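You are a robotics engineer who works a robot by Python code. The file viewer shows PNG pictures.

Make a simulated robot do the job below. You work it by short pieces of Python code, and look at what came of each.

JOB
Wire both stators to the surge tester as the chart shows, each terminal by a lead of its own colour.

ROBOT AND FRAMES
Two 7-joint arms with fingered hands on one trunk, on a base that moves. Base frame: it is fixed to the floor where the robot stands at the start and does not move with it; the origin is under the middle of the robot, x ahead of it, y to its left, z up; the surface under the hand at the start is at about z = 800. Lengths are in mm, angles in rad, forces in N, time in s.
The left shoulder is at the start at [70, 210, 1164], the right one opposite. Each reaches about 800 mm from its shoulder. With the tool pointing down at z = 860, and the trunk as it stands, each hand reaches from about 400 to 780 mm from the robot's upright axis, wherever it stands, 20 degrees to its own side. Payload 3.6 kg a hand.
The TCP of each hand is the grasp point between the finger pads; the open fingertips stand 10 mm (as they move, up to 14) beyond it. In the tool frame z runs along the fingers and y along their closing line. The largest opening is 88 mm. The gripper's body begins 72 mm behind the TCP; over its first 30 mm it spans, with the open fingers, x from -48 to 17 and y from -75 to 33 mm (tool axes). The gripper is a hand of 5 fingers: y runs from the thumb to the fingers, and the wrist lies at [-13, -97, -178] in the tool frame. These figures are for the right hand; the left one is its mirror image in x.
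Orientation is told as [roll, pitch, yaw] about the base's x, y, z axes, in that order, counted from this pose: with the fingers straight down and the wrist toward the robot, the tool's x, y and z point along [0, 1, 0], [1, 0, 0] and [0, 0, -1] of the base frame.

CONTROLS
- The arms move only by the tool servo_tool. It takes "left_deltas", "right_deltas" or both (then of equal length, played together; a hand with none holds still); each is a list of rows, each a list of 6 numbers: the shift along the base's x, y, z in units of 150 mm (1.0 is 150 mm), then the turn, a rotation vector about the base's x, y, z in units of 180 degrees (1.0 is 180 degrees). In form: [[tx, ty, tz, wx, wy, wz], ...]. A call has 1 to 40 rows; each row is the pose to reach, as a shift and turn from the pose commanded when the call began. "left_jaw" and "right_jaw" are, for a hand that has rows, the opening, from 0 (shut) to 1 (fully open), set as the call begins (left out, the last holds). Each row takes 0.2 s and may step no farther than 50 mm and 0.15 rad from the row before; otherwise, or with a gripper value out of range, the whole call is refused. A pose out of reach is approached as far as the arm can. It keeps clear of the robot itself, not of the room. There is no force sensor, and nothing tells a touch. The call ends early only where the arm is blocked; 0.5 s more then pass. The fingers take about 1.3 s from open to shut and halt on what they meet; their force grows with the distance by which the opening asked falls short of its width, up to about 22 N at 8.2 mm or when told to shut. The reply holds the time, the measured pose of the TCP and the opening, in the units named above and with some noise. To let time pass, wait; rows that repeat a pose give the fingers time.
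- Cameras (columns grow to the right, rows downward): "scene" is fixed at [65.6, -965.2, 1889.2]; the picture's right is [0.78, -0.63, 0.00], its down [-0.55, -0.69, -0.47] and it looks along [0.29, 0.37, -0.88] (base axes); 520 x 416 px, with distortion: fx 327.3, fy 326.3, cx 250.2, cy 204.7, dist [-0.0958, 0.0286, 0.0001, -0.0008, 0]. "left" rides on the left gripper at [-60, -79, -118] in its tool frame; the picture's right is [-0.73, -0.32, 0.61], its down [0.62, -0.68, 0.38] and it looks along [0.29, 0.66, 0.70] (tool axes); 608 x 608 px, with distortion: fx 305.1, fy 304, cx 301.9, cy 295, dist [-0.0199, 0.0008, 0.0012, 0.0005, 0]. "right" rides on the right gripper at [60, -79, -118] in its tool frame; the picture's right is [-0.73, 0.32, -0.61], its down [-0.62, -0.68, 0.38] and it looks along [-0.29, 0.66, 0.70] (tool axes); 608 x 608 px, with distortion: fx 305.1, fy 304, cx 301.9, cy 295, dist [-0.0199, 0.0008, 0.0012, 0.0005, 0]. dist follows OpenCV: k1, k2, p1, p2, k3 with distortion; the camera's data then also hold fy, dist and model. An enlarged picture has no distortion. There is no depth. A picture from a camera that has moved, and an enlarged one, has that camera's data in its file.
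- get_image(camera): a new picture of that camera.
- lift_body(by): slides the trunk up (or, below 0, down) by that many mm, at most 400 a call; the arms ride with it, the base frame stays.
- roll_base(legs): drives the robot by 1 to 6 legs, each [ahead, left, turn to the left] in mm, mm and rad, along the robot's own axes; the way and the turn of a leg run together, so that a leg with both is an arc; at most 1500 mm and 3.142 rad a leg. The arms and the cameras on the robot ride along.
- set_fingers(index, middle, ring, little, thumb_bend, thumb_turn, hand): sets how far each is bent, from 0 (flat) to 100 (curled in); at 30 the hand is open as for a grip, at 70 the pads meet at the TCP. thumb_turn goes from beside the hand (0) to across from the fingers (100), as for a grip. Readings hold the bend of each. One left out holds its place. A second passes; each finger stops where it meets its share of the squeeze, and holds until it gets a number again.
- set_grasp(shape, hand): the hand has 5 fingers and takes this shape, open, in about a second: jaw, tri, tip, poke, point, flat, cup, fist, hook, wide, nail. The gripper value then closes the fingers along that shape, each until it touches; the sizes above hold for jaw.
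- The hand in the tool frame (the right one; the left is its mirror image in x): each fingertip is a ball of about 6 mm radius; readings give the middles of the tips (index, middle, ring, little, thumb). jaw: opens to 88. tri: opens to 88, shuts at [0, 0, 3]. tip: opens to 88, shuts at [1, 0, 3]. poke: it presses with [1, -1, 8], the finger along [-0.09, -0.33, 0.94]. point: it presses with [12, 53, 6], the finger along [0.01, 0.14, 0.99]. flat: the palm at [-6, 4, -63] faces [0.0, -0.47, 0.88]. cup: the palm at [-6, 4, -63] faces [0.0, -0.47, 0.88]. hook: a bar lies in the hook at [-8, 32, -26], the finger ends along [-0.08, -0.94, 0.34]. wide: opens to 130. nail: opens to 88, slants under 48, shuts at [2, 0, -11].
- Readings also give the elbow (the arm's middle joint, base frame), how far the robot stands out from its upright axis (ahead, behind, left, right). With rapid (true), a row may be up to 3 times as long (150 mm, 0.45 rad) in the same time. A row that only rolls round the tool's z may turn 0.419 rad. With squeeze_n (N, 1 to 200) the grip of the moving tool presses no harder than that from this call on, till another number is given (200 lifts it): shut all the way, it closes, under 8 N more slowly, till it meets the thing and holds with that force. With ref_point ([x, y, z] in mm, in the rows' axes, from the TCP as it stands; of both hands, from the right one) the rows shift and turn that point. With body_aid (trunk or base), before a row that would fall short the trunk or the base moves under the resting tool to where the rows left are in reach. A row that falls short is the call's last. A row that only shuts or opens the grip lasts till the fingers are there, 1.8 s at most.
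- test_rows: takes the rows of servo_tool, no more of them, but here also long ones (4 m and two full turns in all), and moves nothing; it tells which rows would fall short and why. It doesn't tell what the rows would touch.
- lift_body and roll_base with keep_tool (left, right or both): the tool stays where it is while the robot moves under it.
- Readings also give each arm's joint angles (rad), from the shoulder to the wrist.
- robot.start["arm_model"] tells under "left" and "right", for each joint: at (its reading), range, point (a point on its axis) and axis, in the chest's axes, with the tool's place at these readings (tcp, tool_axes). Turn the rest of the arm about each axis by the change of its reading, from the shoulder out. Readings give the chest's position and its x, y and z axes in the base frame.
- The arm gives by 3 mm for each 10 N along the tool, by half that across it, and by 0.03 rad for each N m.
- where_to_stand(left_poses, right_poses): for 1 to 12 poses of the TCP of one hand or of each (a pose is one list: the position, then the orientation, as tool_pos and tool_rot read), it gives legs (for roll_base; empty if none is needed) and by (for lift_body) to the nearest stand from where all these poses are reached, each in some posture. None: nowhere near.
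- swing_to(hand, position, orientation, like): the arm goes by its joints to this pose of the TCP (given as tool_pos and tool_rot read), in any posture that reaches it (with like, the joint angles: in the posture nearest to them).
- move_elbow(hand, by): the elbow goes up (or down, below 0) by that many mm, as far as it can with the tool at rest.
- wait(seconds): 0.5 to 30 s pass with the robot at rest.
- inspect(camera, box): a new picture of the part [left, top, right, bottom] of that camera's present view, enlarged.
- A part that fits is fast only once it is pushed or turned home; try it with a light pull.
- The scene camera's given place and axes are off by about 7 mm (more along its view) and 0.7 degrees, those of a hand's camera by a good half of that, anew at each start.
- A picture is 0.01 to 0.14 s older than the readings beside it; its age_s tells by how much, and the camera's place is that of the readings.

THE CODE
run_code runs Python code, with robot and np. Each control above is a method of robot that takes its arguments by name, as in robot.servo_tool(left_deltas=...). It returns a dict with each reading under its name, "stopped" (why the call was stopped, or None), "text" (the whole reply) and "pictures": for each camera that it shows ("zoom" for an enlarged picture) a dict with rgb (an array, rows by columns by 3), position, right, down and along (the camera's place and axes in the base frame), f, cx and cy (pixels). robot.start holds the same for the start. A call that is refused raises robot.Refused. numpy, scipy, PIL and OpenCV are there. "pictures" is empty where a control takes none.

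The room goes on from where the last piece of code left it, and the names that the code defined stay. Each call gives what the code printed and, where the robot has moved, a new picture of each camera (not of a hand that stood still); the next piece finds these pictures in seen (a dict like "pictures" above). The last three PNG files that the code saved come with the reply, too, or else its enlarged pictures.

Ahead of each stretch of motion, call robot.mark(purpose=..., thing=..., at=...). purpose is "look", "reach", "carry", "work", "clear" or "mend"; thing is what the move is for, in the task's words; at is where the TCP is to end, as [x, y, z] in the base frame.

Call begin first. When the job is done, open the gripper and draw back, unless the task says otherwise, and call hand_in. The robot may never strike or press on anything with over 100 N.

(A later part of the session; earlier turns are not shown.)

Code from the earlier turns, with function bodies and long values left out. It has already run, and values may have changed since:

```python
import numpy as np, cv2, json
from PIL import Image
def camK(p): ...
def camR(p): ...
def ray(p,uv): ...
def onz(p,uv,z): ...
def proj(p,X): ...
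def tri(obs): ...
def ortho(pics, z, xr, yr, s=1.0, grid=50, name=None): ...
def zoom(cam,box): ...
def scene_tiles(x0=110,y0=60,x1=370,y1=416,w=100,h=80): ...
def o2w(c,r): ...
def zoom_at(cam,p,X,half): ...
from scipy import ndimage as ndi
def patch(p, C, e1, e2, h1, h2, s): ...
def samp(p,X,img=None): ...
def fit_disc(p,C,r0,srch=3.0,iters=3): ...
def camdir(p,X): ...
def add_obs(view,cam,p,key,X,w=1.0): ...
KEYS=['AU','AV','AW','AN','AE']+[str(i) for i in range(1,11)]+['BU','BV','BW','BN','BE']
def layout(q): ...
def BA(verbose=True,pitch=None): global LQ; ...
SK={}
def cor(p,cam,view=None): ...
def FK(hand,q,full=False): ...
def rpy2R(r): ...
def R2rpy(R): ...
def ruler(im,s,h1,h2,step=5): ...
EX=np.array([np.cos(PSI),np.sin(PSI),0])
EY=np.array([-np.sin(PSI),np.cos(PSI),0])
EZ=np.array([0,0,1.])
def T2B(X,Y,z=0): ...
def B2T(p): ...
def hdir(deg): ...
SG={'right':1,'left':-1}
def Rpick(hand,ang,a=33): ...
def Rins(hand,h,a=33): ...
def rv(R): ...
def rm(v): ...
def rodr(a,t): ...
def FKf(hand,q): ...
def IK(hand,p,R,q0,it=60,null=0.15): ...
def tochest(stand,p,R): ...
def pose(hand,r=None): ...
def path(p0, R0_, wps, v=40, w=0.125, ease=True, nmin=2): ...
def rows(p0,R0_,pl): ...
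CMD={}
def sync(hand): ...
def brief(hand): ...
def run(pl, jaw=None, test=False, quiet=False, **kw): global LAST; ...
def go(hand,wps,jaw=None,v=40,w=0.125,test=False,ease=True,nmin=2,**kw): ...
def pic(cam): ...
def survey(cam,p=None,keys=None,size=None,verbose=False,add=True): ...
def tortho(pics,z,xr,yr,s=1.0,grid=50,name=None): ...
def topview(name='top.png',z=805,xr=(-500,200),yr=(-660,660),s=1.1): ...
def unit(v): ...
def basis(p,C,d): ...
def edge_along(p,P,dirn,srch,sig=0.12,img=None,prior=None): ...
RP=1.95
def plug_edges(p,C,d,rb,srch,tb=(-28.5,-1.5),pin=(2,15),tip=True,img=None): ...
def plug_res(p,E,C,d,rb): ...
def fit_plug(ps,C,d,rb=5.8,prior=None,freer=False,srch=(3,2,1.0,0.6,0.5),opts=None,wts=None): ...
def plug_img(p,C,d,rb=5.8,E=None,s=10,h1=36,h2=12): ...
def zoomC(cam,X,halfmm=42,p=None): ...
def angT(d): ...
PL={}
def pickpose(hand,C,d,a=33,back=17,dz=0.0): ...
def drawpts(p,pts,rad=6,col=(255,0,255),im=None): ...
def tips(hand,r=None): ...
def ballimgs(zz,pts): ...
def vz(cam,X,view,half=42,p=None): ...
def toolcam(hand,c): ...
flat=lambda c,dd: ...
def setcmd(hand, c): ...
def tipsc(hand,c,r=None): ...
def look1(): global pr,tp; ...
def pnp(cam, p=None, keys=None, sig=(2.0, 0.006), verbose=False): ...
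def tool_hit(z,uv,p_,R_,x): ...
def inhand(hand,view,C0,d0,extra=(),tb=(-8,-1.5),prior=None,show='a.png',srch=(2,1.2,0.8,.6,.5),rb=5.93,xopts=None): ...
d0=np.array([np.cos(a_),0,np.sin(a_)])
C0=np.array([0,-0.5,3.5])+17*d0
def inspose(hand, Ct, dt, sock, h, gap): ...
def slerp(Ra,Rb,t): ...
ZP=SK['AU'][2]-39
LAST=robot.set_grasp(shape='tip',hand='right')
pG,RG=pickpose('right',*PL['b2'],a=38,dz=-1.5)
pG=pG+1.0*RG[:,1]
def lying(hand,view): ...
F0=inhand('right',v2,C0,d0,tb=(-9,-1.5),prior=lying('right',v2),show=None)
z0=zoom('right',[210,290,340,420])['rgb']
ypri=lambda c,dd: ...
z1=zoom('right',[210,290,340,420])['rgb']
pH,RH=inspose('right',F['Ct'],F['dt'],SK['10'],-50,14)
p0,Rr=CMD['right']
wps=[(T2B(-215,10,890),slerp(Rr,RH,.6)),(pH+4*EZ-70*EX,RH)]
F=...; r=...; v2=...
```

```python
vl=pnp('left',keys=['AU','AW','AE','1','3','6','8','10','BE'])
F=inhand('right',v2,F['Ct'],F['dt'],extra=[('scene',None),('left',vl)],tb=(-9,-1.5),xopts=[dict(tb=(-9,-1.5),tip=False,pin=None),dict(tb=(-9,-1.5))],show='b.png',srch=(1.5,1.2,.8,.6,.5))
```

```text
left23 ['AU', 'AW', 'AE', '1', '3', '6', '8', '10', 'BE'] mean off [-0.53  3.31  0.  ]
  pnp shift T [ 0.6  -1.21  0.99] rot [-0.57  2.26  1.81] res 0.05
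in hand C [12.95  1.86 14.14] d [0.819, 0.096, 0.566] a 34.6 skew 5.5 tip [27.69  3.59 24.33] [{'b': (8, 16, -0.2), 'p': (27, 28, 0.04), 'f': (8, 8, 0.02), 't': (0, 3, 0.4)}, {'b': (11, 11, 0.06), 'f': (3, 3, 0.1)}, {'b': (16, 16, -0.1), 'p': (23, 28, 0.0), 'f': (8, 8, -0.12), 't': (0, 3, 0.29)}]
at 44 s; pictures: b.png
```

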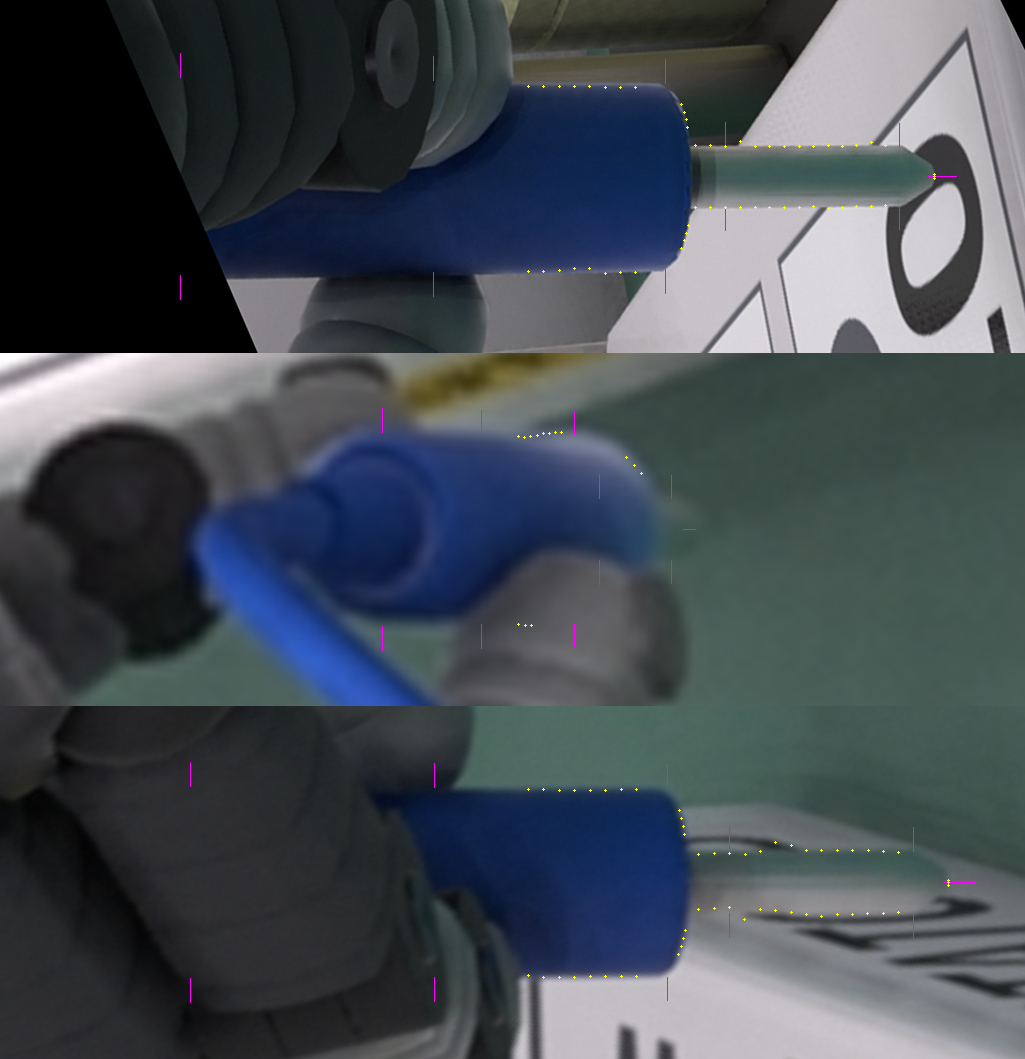

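```python
setcmd('right',cor(pic('right'),'right',v2))
pH,RH=inspose('right',F['Ct'],F['dt'],SK['10'],-50,5)
robot.mark(purpose='carry',thing='blue lead plug to channel 10',at=pH.round().tolist())
r=go('right',[(pH+7*EZ-15*EX,RH),(pH,RH)],v=18)
OTHER={'right':'left','left':'right'}
def near(key,n=9):
    return sorted(KEYS,key=lambda k:np.linalg.norm(SK[k]-SK[key]))[:n]
def sock_img(p,key,F,s=12,h=16):
    S_=SK[key]; v=unit(S_-p['position']); e1=unit(np.cross(v,EZ)); e2=np.cross(v,e1); c0=S_+6*EZ
    im=patch(p,c0,e1,e2,h,h+6,s).copy(); H,W=im.shape[:2]
    def px(x):
        w=x-p['position']; y=p['position']+w*((c0-p['position'])@v)/(w@v)-c0; return (int(round(W//2+s*(y@e1))),int(round(H//2+s*(y@e2))))
    for t in np.linspace(0,2*np.pi,16,endpoint=False): cv2.circle(im,px(S_+4.5*(np.cos(t)*EX+np.sin(t)*EY)),1,(255,255,0),-1)
    cv2.drawMarker(im,px(S_),(255,255,0),cv2.MARKER_CROSS,8)
    if F:
        n=unit(np.cross(v,F['d']))
        for t,r_ in [(-8,5.93),(-1,5.93),(3,RP),(9,RP),(15,RP)]:
            for sg in (1,-1):
                a=F['C']+t*F['d']+sg*r_*n; cv2.line(im,px(a),px(a+sg*1.2*n),(255,0,255),1)
        cv2.circle(im,px(F['C']+18*F['d']),2,(255,0,255),-1)
    return im
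def measure(hand,key,F,pin=(2,15),tip=True,other=True,tb=(-9,-1.5),tbo=(-8,-1.5),scene=False,srch=(2,1.2,.8,.6,.5),prior=None):
    global v2,vl
    v2=pnp(hand,keys=near(key,12)); extra=[]; xo=[]
    if other:
        vl=pnp(OTHER[hand],keys=list(dict.fromkeys(near(key,7)+['AU','AE','1','10','BE']))); extra.append((OTHER[hand],vl)); xo.append(dict(tb=tbo,pin=pin,tip=tip))
    if scene: extra.append(('scene',None)); xo.append(dict(tb=tbo,pin=pin,tip=False))
    p=pic(hand); c=cor(p,hand,v2); pt,Rt=toolcam(hand,c); C=pt+Rt@F['Ct']; d=Rt@F['dt']
    ctr=(C+SK[key])/2 if np.linalg.norm(C-SK[key])<45 else C+4*d
    ps=[vz(hand,ctr,v2,half=30,p=p)]+[vz(cam,ctr,vw,half=30) for cam,vw in extra]
    pf=(lambda cc,dd: prior(Rt.T@(cc-pt),Rt.T@dd)) if prior else None
    G=fit_plug(ps,C,d,rb=5.88,opts=[dict(tb=tb,pin=pin,tip=tip)]+xo,srch=srch,prior=pf)
    G.update(Ct=Rt.T@(G['C']-pt),dt=Rt.T@G['d'],pt=pt,Rt=Rt,ps=ps); e=G['C']+18*G['d']-SK[key]; G['e']=e; dt=G['dt']
    print('in hand',G['Ct'],'a %.1f skew %.1f'%(np.degrees(np.arctan2(dt[2],abs(dt[0]))),np.degrees(np.arcsin(dt[1]))),G['info'])
    print('TIP-SOCKET X %.2f Y %.2f z %.2f | lean X %.1f Y %.1f deg | face gap %.2f'%(e@EX,e@EY,e[2],np.degrees(G['d']@EX),np.degrees(G['d']@EY),G['C'][2]-SK[key][2]))
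    Image.fromarray(np.hstack([sock_img(q,key,G) for q in ps])).save('a.png')
    return G
F=measure('right','10',F)
```

```text
right t=46.0 T [-62.61 -91.44 902.2 ] err(T) [ 2.72  0.57 -0.5 ] rot err mrad [1.1  0.6  4.73] w 6.1 q [ 1.1   0.76 -1.38  1.71  0.2  -1.12  0.14] elb [-415. -258. 1061.] 
right24 ['10', '5', '4', '9', '3', '8', '2', 'BU', 'BV', '7', 'BW'] mean off [-1.62  0.12  0.  ]
  pnp shift T [0.12 0.52 0.53] rot [-0.1  -0.37  0.94] res 0.02
left25 ['10', '9', '5', '4', '8', 'BU', '3', '1', 'AU', 'AE'] mean off [-0.55  3.31  0.  ]
  pnp shift T [ 0.37 -1.22  1.04] rot [-0.29  1.83  1.88] res 0.06
in hand [12.56  1.4  15.09] a 34.4 skew 2.1 [{'b': (16, 16, -0.04), 'p': (27, 28, 0.04), 'f': (7, 8, 0.0), 't': (1, 3, 0.65)}, {'b': (14, 14, 0.05), 'p': (26, 28, 0.02), 'f': (8, 8, -0.05), 't': (3, 3, 0.06)}]
TIP-SOCKET X 0.47 Y -1.69 z 4.09 | lean X -2.8 Y -2.1 deg | face gap 22.06
at 46 s; pictures: scene, right, a.png
```

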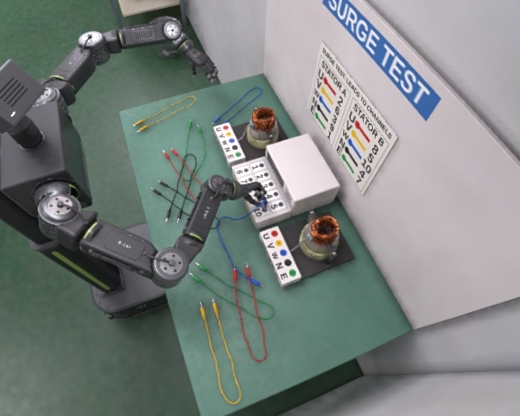

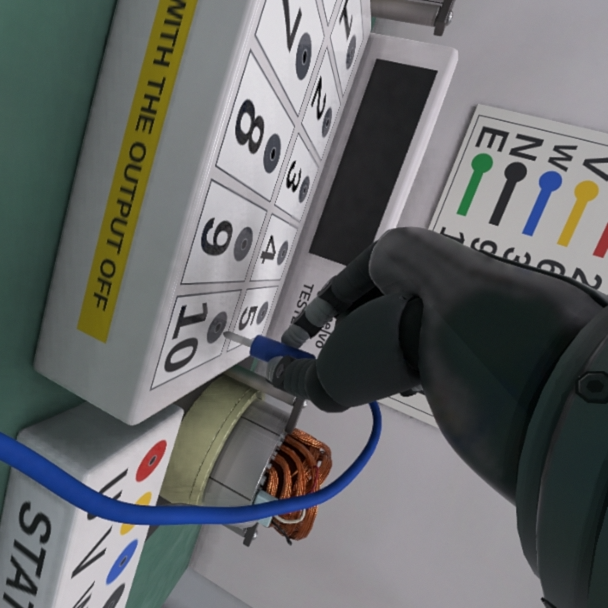

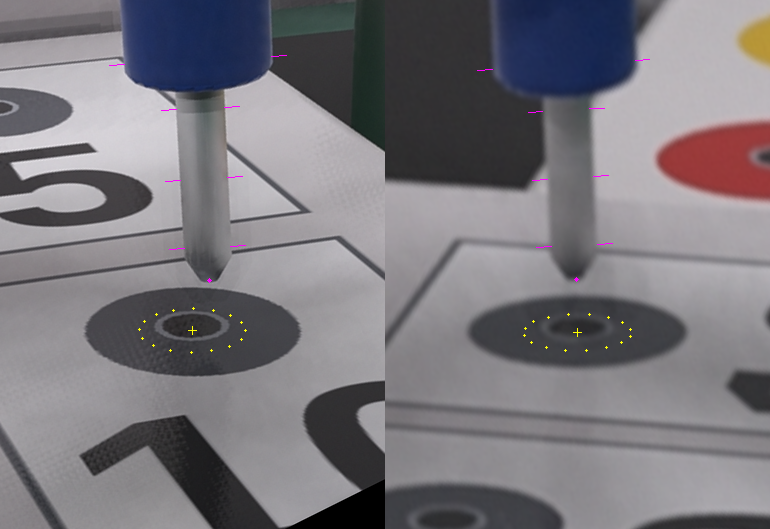

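```python
def corrected(hand,F,key,gap,fr=1.0):
    # commanded pose that puts the pin upright with its tip gap mm over the socket
    p0,R0_=CMD[hand]; tip=F['C']+18*F['d']; ax=np.cross(F['d'],-EZ); dR=rm(fr*ax)
    newp=SK[key]+gap*EZ+dR@(F['pt']-tip)
    return p0+(newp-F['pt']),dR@R0_
robot.mark(purpose='work',thing='blue lead plug into channel 10',at=corrected('right',F,'10',-18)[0].round().tolist())
r=run({'right':[corrected('right',F,'10',g) for g in (3.5,2,-1,-4,-6)]})
print(r['right_fingertips'])
F=measure('right','10',F,pin=(2,9),tip=False)
```

```text
right t=47.4 T [-64.75 -90.35 892.8 ] err(T) [2.85 1.32 0.18] rot err mrad [-0.88  4.06  5.05] w 6.4 q [ 1.07  0.78 -1.4   1.72  0.12 -1.08  0.23] elb [-420. -258. 1055.] 
[[1.4, 9.0, 4.5], [-7.3, -1.7, -45.8], [-21.0, -4.1, -53.4], [-30.5, -6.2, -57.4], [1.4, -9.6, 1.6]]
right26 ['10', '5', '4', '9', '3', '8', '2', 'BU', 'BV', '7', 'BW'] mean off [ 1.17 -0.22  0.  ]
  pnp shift T [-0.42 -0.51 -0.52] rot [-0.07 -1.26  1.12] res 0.11
left27 ['10', '9', '5', '4', '8', 'BU', '3', '1', 'AU', 'AE'] mean off [-0.59  3.28  0.  ]
  pnp shift T [ 0.41 -1.24  1.06] rot [-0.25  1.89  1.9 ] res 0.04
in hand [12.16  1.01 14.51] a 34.7 skew 1.6 [{'b': (16, 16, -0.0), 'p': (16, 16, 0.04), 'f': (8, 8, -0.01)}, {'b': (8, 14, 0.14), 'p': (16, 16, -0.01), 'f': (8, 8, 0.02)}]
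TIP-SOCKET X -0.11 Y 0.06 z -4.70 | lean X -0.3 Y -0.6 deg | face gap 13.30
at 47 s; pictures: scene, right, a.png
```

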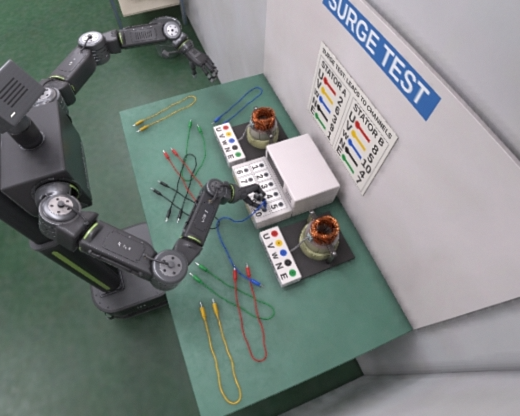

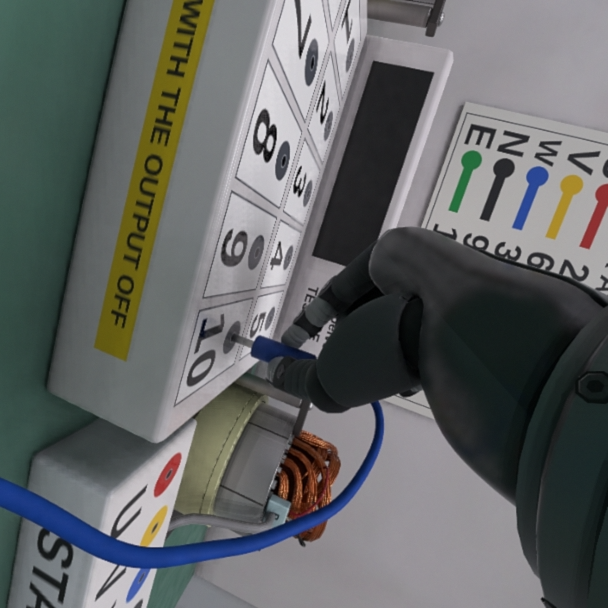

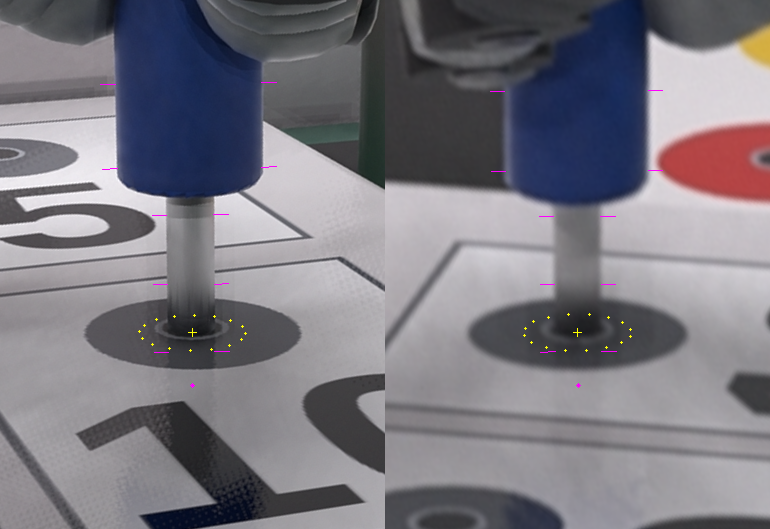

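```python
p0,Rr=CMD['right']
r=run({'right':[(p0-g*EZ,Rr) for g in (4,8,12,15,16.5)]})
print(r['right_fingertips'])
F['Ct']=F['Ct']-1.5*F['dt']
F=measure('right','10',F,pin=None,tip=False,srch=(2.5,2,1.2,.8,.6))
```

```text
right t=49.1 T [-65.49 -89.01 877.1 ] err(T) [2.11 2.65 0.98] rot err mrad [0.8  2.58 7.01] w 5.4 q [ 1.04  0.76 -1.4   1.7   0.08 -1.06  0.26] elb [-423. -258. 1048.] 
[[1.3, 6.5, 3.2], [-7.3, -1.7, -48.8], [-21.0, -3.8, -54.3], [-31.0, -4.6, -59.8], [2.0, -6.1, 2.2]]
right28 ['4', '9', '8', 'BU', 'BV', '7'] mean off [ 1.01 -0.24  0.  ]
  pnp shift T [-0.19 -0.25 -0.38] rot [-0.4  -0.77  0.71] res 0.04
left29 ['9', '5', '4', '8', '3', '1', 'AU', 'AE'] mean off [-0.67 -0.98  0.  ]
  pnp shift T [ 1.18 -0.15 -0.14] rot [-0.36  3.54  0.88] res 0.04
in hand [10.29 -1.12 14.9 ] a 27.1 skew -3.8 [{'b': (4, 14, -0.01), 'f': (8, 8, -0.01)}, {'b': (3, 8, -0.11), 'f': (4, 8, 0.19)}]
TIP-SOCKET X -5.01 Y 0.32 z -19.00 | lean X -9.3 Y 1.8 deg | face gap -1.25
at 49 s; pictures: scene, right, a.png
```

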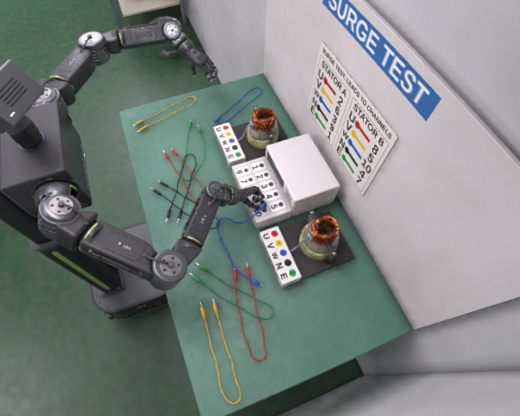

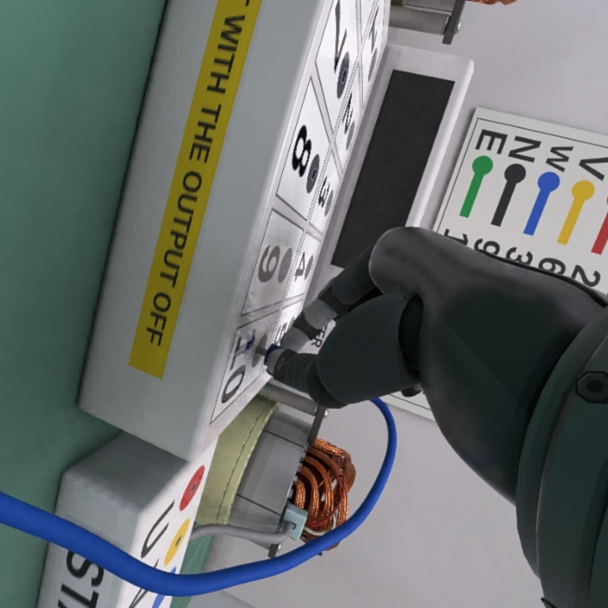

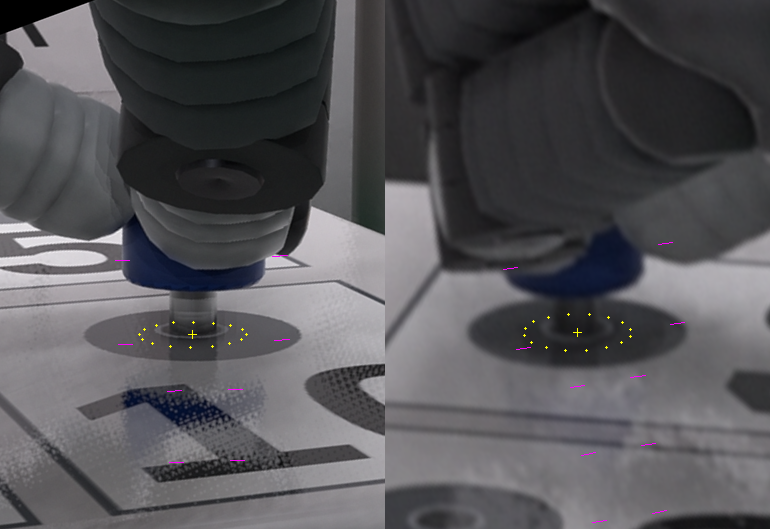

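```python
def facegap(p,key,lo=-1,hi=16,col=None):
    # height of the plug's front face over the socket, from the near rim's outline
    S_=SK[key]; v=unit(S_-p['position']); n=unit(np.cross(v,EZ)); m=unit(np.cross(EZ,n)); m=-m if m@v<0 else m
    zs=np.arange(lo,hi,0.05); out=[]
    for u in (-4.2,-3.6,-3,3,3.6,4.2):
        X=S_+u*n-np.sqrt(5.7**2-u*u)*m+zs[:,None]*EZ; vv=np.nan_to_num(samp(p,X))
        g=np.linalg.norm(ndi.gaussian_filter1d(vv,4,axis=0,order=1),axis=1); out.append(zs[g.argmax()])
    return np.array(out)
c=cor(pic('right'),'right',v2); pt,Rt=toolcam('right',c)
print(facegap(F['ps'][0],'10',2,8),facegap(F['ps'][1],'10',2,8))
tp=tipsc('right',c); print('balls rel socket (T)',B2T(tp[[0,4]])-B2T(SK['10']))
print('h',hdir(-50)@(tp[0]-SK['10']),hdir(-50)@(tp[4]-SK['10']),'y',Rt[:,1]@(tp[0]-SK['10']),Rt[:,1]@(tp[4]-SK['10']))
z=zoom('scene',[235,185,285,225]); a=cv2.resize(z['rgb'],(760,608),interpolation=cv2.INTER_CUBIC); b=zoom('right',[220,300,340,420])['rgb']
Image.fromarray(np.hstack([a,b])).save('b.png')
```

```text
[5.   5.   5.   4.9  4.85 4.8 ] [4.95 5.05 5.05 5.35 5.3  5.35]
balls rel socket (T) [[ 1.2   8.51 12.48]
 [-9.19  1.31 12.96]]
h -5.7488587119397785 -6.912035944296857 y 5.933335865456979 -6.666664134543007
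at 49 s; pictures: b.png
```

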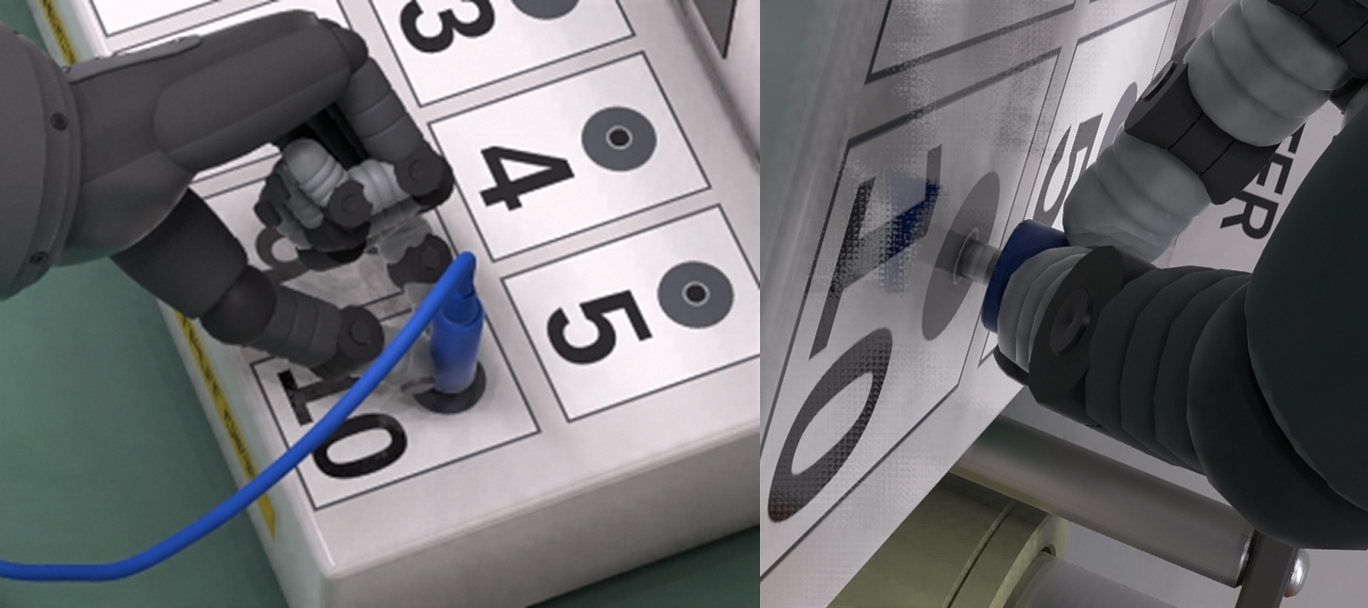

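```python
hh=hdir(-50); p0,Rr=CMD['right']
mid=pt+Rt@np.array([0.5,0,2.8]); want=SK['10']+25*EZ+1.5*hh
dp=want-mid; print(dp@hh,dp@Rt[:,1],dp[2])
robot.mark(purpose='work',thing='blue lead plug into channel 10',at=(p0+dp).round().tolist())
r=run({'right':[(p0,Rr),(p0+dp*0.1,Rr),(p0+dp*0.5,Rr),(p0+dp,Rr)]},jaw={'right':18/88})
v2=pnp('right',keys=near('10',12)); c=cor(pic('right'),'right',v2); pt,Rt=toolcam('right',c)
mid=pt+Rt@np.array([0.5,0,2.8]); print('mid rel socket h,y,z',(mid-SK['10'])@hh,(mid-SK['10'])@Rt[:,1],(mid-SK['10'])[2])
print('gap',facegap(vz('right',SK['10'],v2,30),'10',2,8))
r=run({'right':[CMD['right']]},jaw={'right':0},squeeze_n=18); print(r['right_fingertips'])
def see(hand='right',key=None):
    z=zoomC('scene',SK[key]+15*EZ); a=cv2.resize(z['rgb'],(760,608),interpolation=cv2.INTER_CUBIC); b=zoom(hand,[220,300,340,420] if hand=='right' else [268,300,388,420])['rgb']
    Image.fromarray(np.hstack([a,b])).save('b.png')
see('right','10')
```

```text
7.095616358911984 -0.40792393375701275 11.381639554203389
right t=51.2 T [-61.81 -97.18 885.1 ] err(T) [ 1.18 -0.12 -2.4 ] rot err mrad [2.28 4.26 0.94] w 20.1 q [ 1.06  0.78 -1.39  1.7   0.11 -1.05  0.23] elb [-421. -260. 1052.] 
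right30 ['10', '5', '4', '9', '3', '8', '2', 'BU', 'BV', '7'] mean off [1.83 0.05 0.  ]
  pnp shift T [ 0.23 -0.74 -0.56] rot [ 0.3   0.08 -0.07] res 0.03
mid rel socket h,y,z 4.015690881183747 -2.2841066140504918 22.676032822194543
gap [4.95 4.95 4.9  4.85 4.8  4.85]
right t=52.7 T [-60.24 -98.46 885.6 ] err(T) [ 2.75 -1.4  -1.9 ] rot err mrad [-1.42  2.75  3.08] w 6.8 q [ 1.06  0.78 -1.39  1.7   0.11 -1.05  0.23] elb [-422. -262. 1052.] 
[[0.9, 7.6, 2.6], [-7.2, -2.5, -43.2], [-20.3, -5.8, -50.2], [-29.1, -7.5, -54.6], [-0.6, -5.6, 0.9]]
at 53 s; pictures: scene, right, b.png
```

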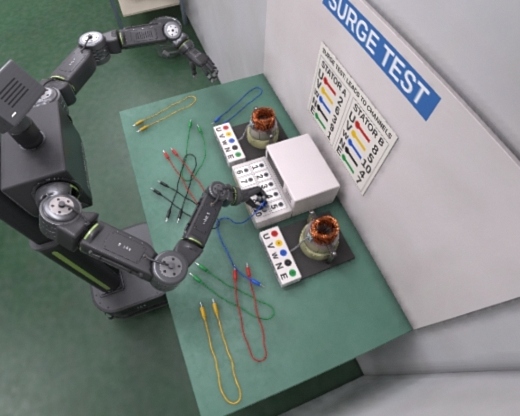

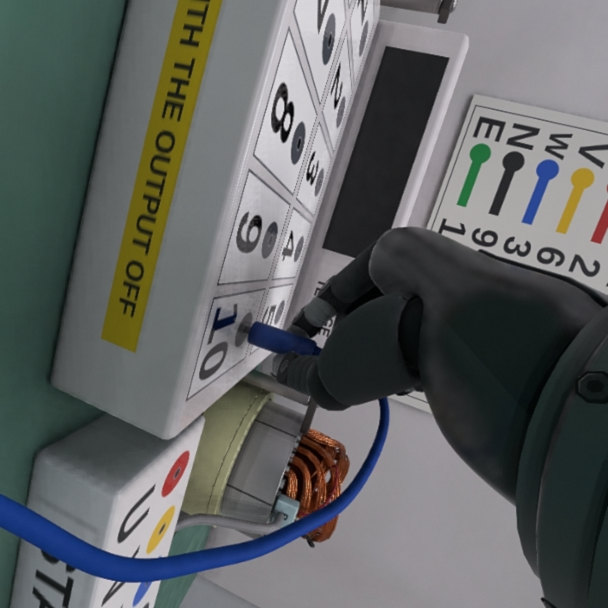

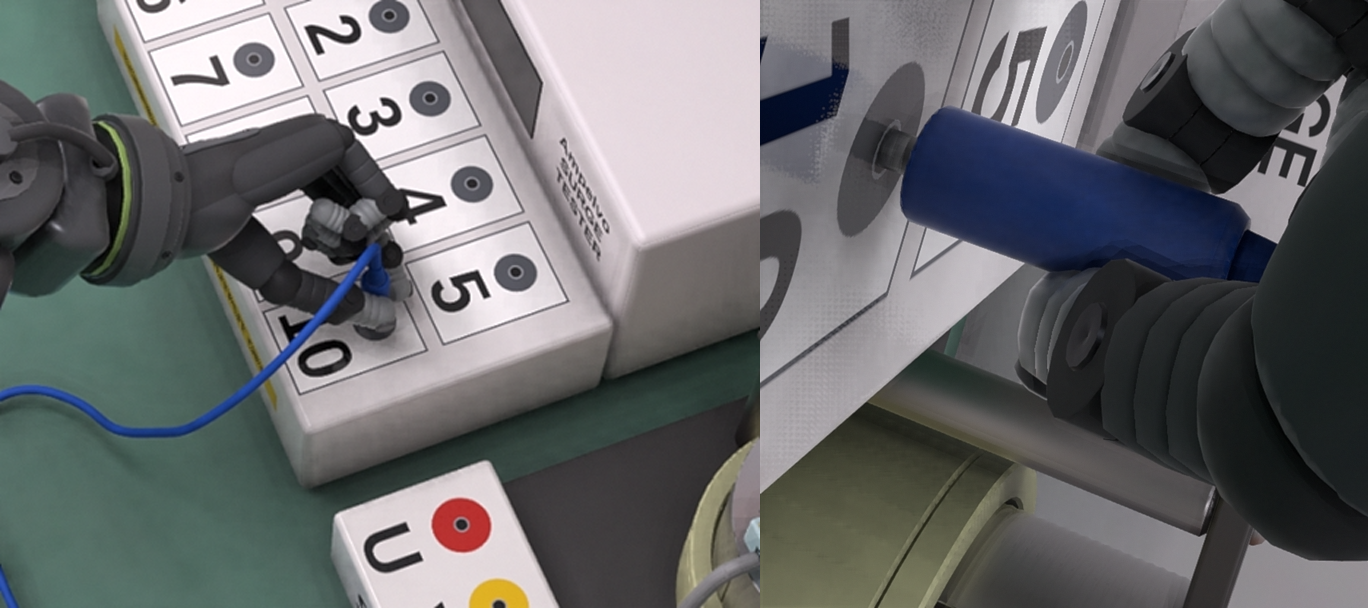

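```python
p0,Rr=CMD['right']; yy=Rt[:,1]
dp=-4.0*hh+2.0*yy+23*EZ
robot.mark(purpose='work',thing='blue lead plug into channel 10',at=(p0+dp).round().tolist())
r=run({'right':[(p0,Rr),(p0+dp*[1,1,0.1],Rr),(p0+dp*[1,1,0.55],Rr),(p0+dp,Rr)]},jaw={'right':16/88},squeeze_n=8)
def where(hand,key,keys=None,pn=True):
    global v2
    if pn: v2=pnp(hand,keys=keys or near(key,12))
    c=cor(pic(hand),hand,v2); pt,Rt=toolcam(hand,c); y=unit(Rt[:,1]*[1,1,0]); h_=unit(Rt[:,2]*[1,1,0]); h_=unit(h_-y*(h_@y))
    mid=pt+Rt@np.array([0.5*SG[hand],0,2.8])-SK[key]
    print('pinch rel socket h %.1f y %.1f z %.1f'%(mid@h_,mid@y,mid[2]),'gap',facegap(vz(hand,SK[key],v2,30),key,-0.5,8),LAST[hand+'_fingertips'][0],LAST[hand+'_fingertips'][4])
    return mid
m=where('right','10'); see('right','10')
```

```text
right t=55.0 T [-61.35 -92.4  908.3 ] err(T) [ 2.68  0.3  -2.12] rot err mrad [-1.59  0.52  2.12] w 19.1 q [ 1.09  0.79 -1.37  1.74  0.15 -1.09  0.2 ] elb [-420. -264. 1062.] 
right31 ['10', '5', '4', '9', '3', '8', '2', 'BU', 'BV', '7', 'BW'] mean off [-0.29  1.27  0.  ]
  pnp shift T [-0.31 -0.81  0.68] rot [ 0.32  1.12 -1.  ] res 0.03
pinch rel socket h 0.4 y 0.4 z 45.5 gap [4.8  4.95 2.9  5.05 5.05 5.1 ] [-0.1, 14.0, 3.5] [0.1, -14.7, 1.9]
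at 55 s; pictures: scene, right, b.png
```

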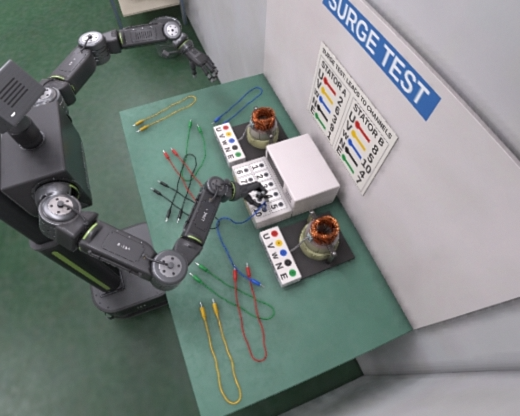

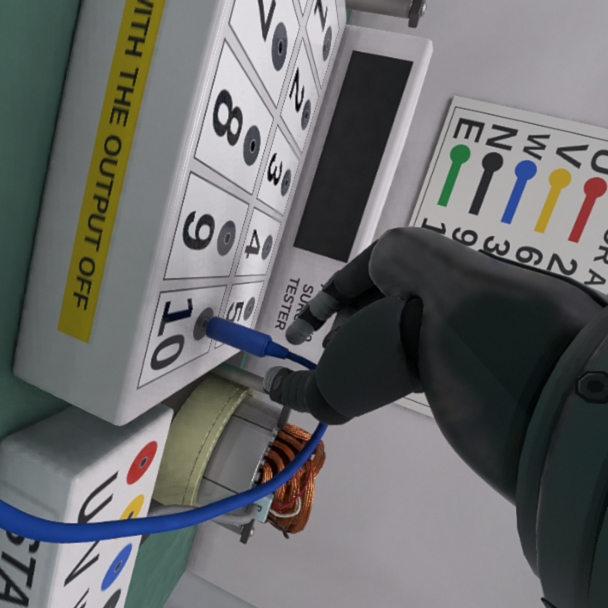

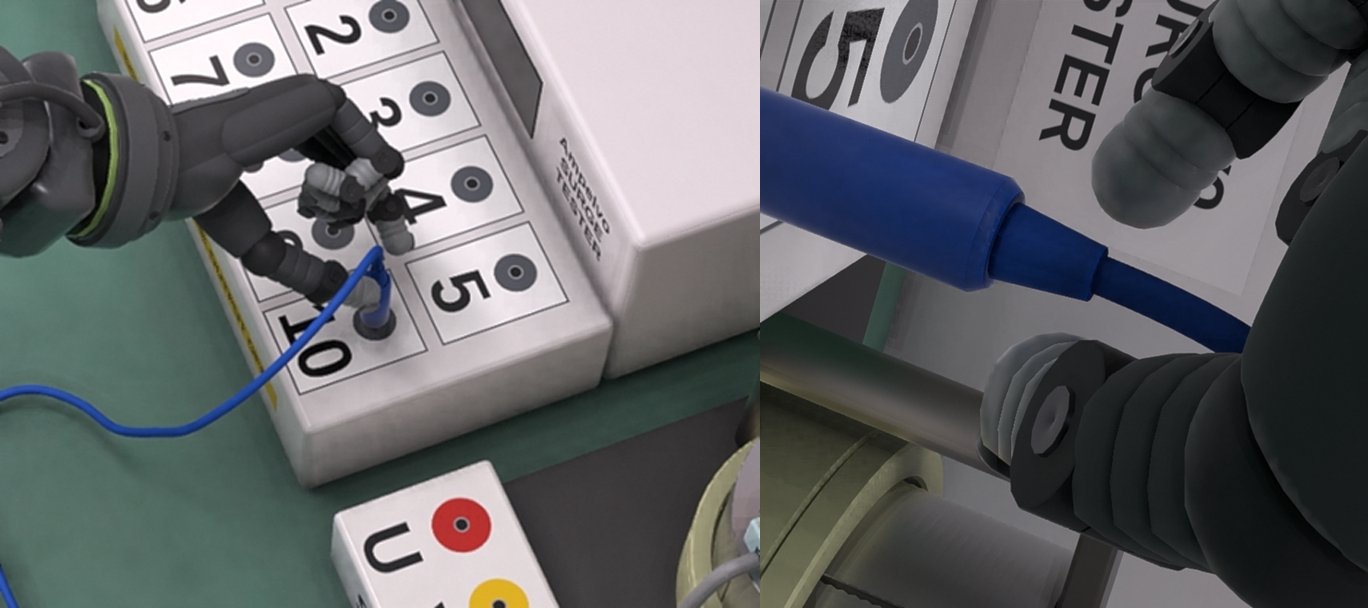

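```python
p0,Rr=CMD['right']; cxy=-m*[1,1,0]
r=run({'right':[(p0+cxy,Rr)]*2+[(p0+cxy-g*EZ,Rr) for g in (2,5,8,11)]},jaw={'right':3/88},squeeze_n=20)
m=where('right','10'); see('right','10')
```

```text
right t=57.3 T [-63.01 -91.16 902.  ] err(T) [1.56 1.46 2.58] rot err mrad [-3.99 -1.54  3.22] w 0.4 q [ 1.07  0.78 -1.38  1.73  0.13 -1.08  0.21] elb [-420. -259. 1057.] 
right32 ['10', '5', '4', '9', '3', '8', '2', 'BU', '7'] mean off [-3.21  1.75  0.  ]
  pnp shift T [-0.68 -0.31  1.14] rot [-1.21 -2.17 -1.29] res 0.02
pinch rel socket h -1.8 y 1.1 z 38.2 gap [4.8  4.8  2.65 5.05 5.05 5.05] [1.0, 6.7, 4.2] [-2.2, -8.8, 2.8]
at 57 s; pictures: scene, right, b.png
```

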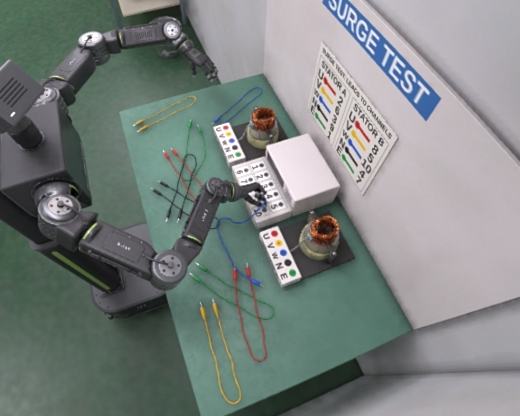

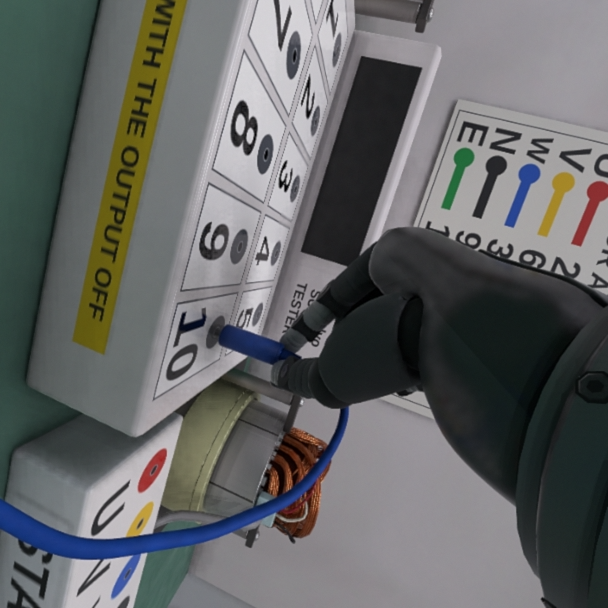

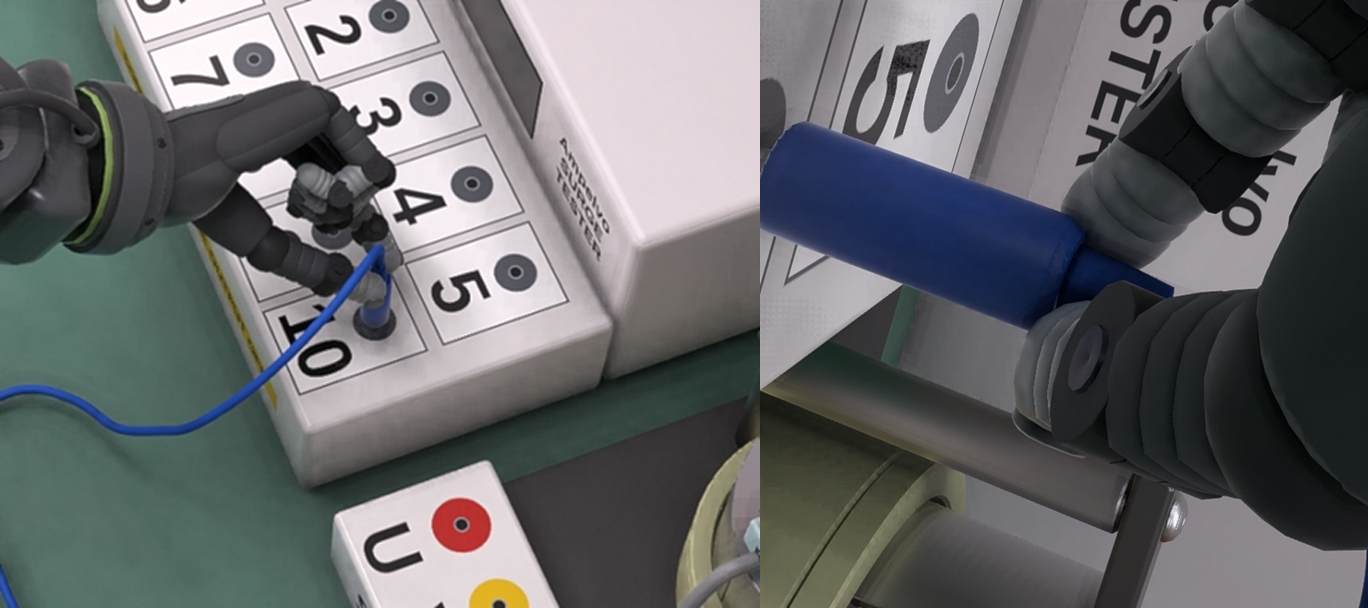

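```python
p0,Rr=CMD['right']; cxy=-m*[1,1,0]*1.3
r=run({'right':[(p0+cxy*t-g*EZ,Rr) for t,g in ((0.5,1),(0.8,2.5),(1,4))]})
m=where('right','10'); see('right','10')
```

```text
right t=58.6 T [-63.44 -93.08 897.5 ] err(T) [0.73 2.24 2.08] rot err mrad [-3.99 -1.54  3.22] w 2.7 q [ 1.07  0.78 -1.38  1.72  0.12 -1.07  0.21] elb [-422. -260. 1054.] 
right33 ['10', '5', '4', '9', '3', '8', '2', 'BU', 'BV', '7', 'BW'] mean off [0.68 0.67 0.  ]
  pnp shift T [-0.63 -0.55 -0.48] rot [-1.56 -2.61 -0.08] res 0.13
pinch rel socket h -0.1 y -0.1 z 34.8 gap [5.2  5.15 5.05 4.75 4.8  4.7 ] [0.8, 9.9, 3.4] [-2.8, -9.3, 2.7]
at 59 s; pictures: scene, right, b.png
```

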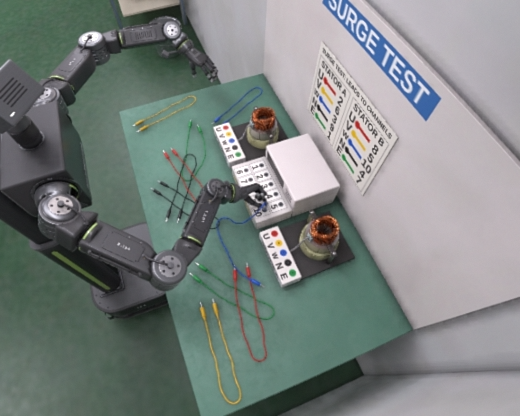

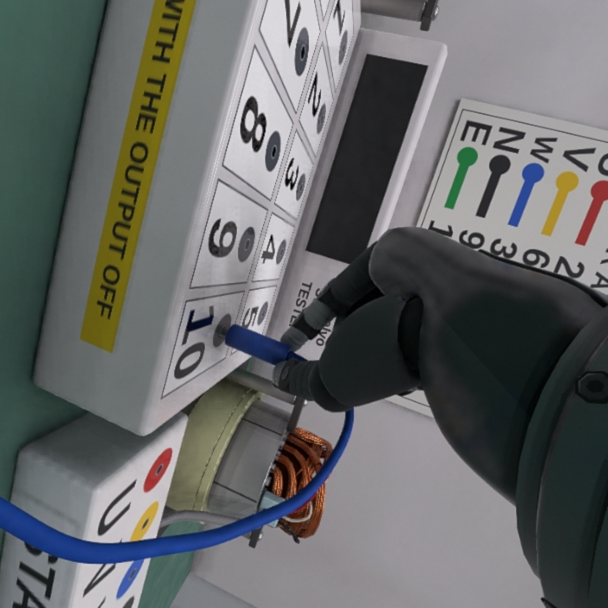

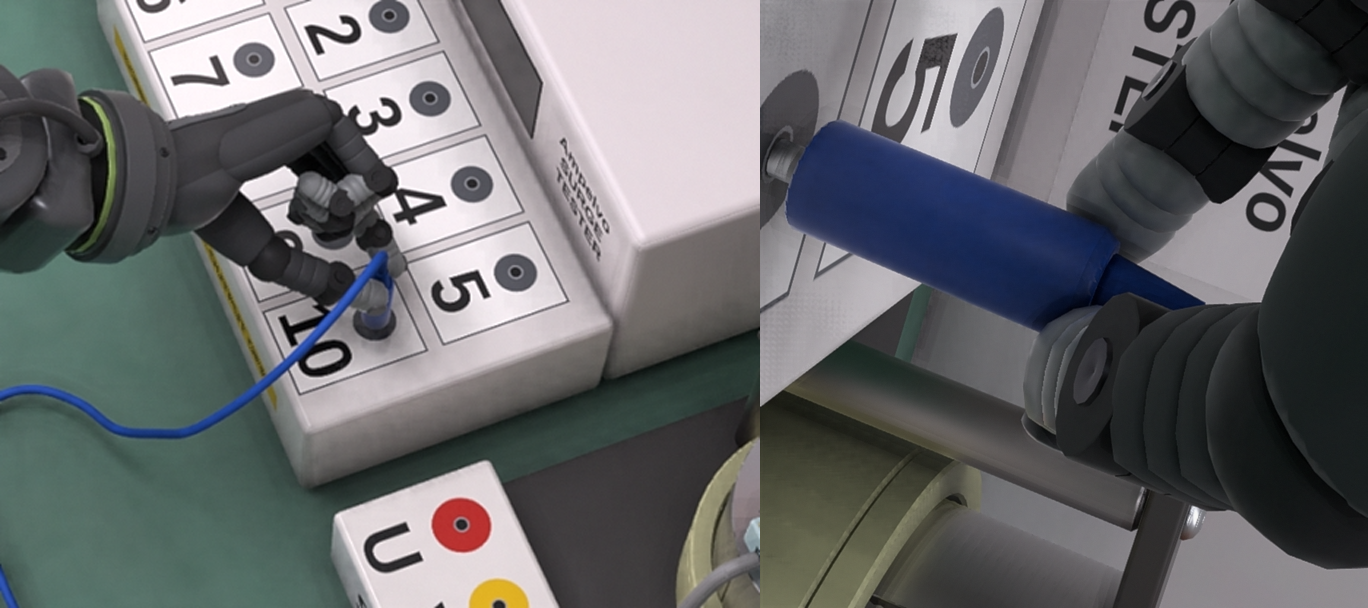

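```python
p0,Rr=CMD['right']
r=run({'right':[(p0,Rr)]*2+[(p0-g*EZ+0.08*g*hh,Rr) for g in (2,4,6,8)]},jaw={'right':0},squeeze_n=22)
m=where('right','10'); see('right','10')
```

```text
right t=60.4 T [-60.62 -92.06 892.4 ] err(T) [3.14 3.75 4.98] rot err mrad [-1.72 -7.09  4.21] w 0.1 q [ 1.08  0.78 -1.41  1.7   0.11 -1.06  0.24] elb [-419. -259. 1056.] 
right34 ['10', '5', '4', '9', '3', '8', '2', 'BU', 'BV', '7'] mean off [-3.96  1.95  0.  ]
  pnp shift T [ 1.   -0.33  0.97] rot [-0.36 -0.59 -0.02] res 0.04
pinch rel socket h 0.4 y 1.4 z 28.9 gap [ 0.6   0.6   0.65 -0.05  0.7   0.7 ] [0.9, 7.7, 3.9] [-5.6, -8.0, 1.7]
at 60 s; pictures: scene, right, b.png
```

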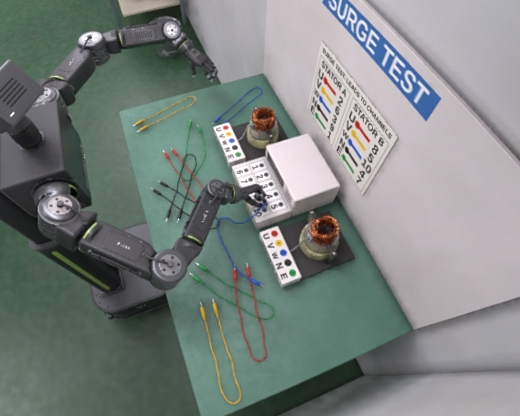

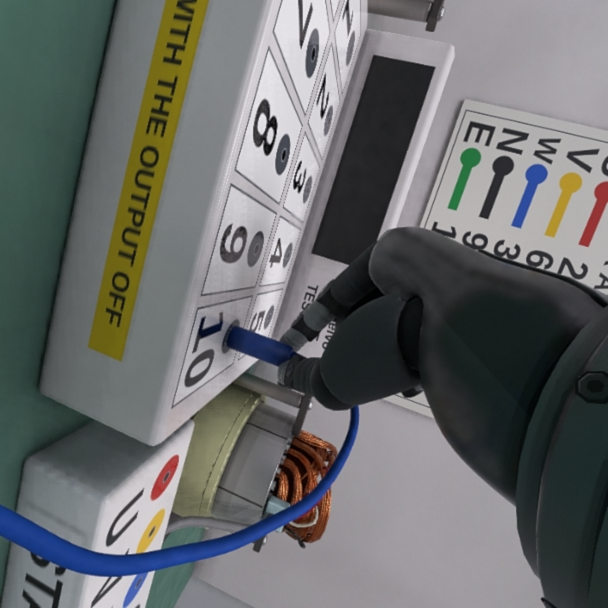

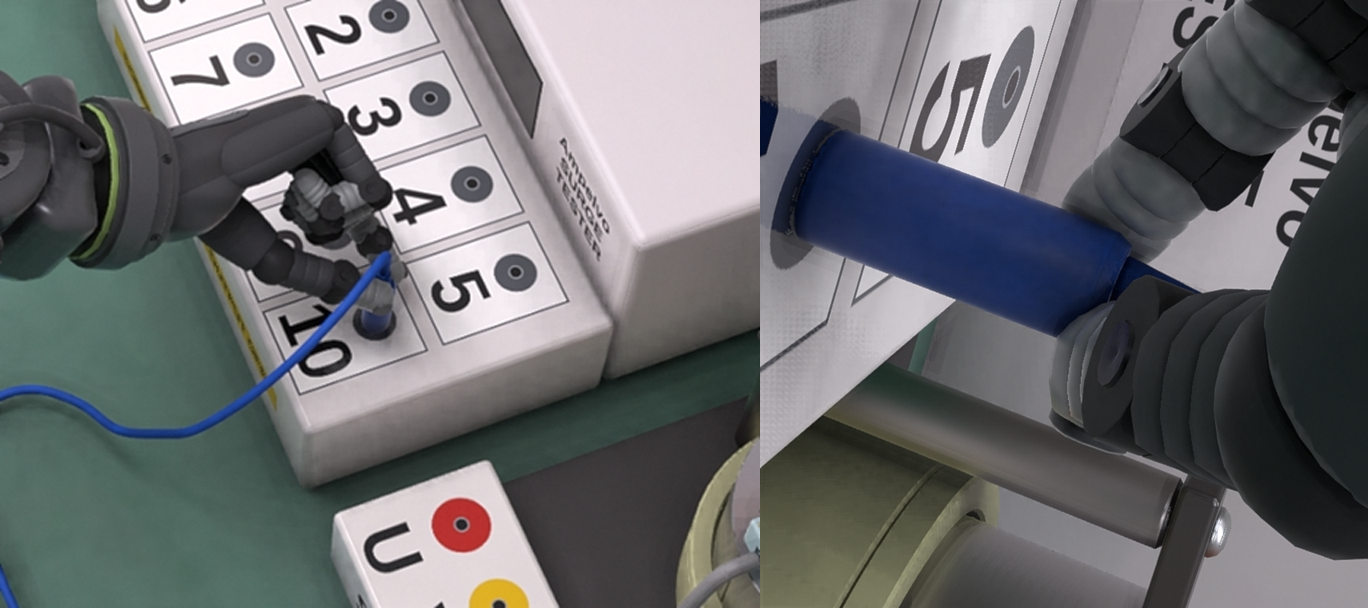

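```python
a=sock_img(vz('right',SK['10'],v2,20),'10',None,s=24,h=10)
p0,Rr=CMD['right']
robot.mark(purpose='work',thing='light pull on the blue plug in channel 10',at=(p0+10*EZ).round().tolist())
r=run({'right':[(p0+g*EZ,Rr) for g in (3,6,9,11)]},squeeze_n=6)
m=where('right','10'); see('right','10')
b=sock_img(vz('right',SK['10'],v2,20),'10',None,s=24,h=10); Image.fromarray(np.hstack([a,b])).save('a.png')
```

```text
right t=61.9 T [-60.65 -95.54 897.6 ] err(T) [ 3.1   0.27 -0.82] rot err mrad [-1.04  1.83  2.08] w 0.4 q [ 1.09  0.78 -1.4   1.72  0.13 -1.07  0.23] elb [-421. -264. 1062.] 
right35 ['10', '5', '4', '9', '3', '8', '2', 'BU', 'BV', '7', 'BW'] mean off [-1.39  1.19  0.  ]
  pnp shift T [ 0.47 -0.9   0.18] rot [ 0.89 -1.41  0.88] res 0.06
pinch rel socket h 2.6 y -0.0 z 34.2 gap [0.65 0.6  0.6  0.45 0.4  0.45] [0.9, 7.7, 3.9] [-0.1, -8.0, 2.9]
at 62 s; pictures: scene, right, b.png, a.png
```

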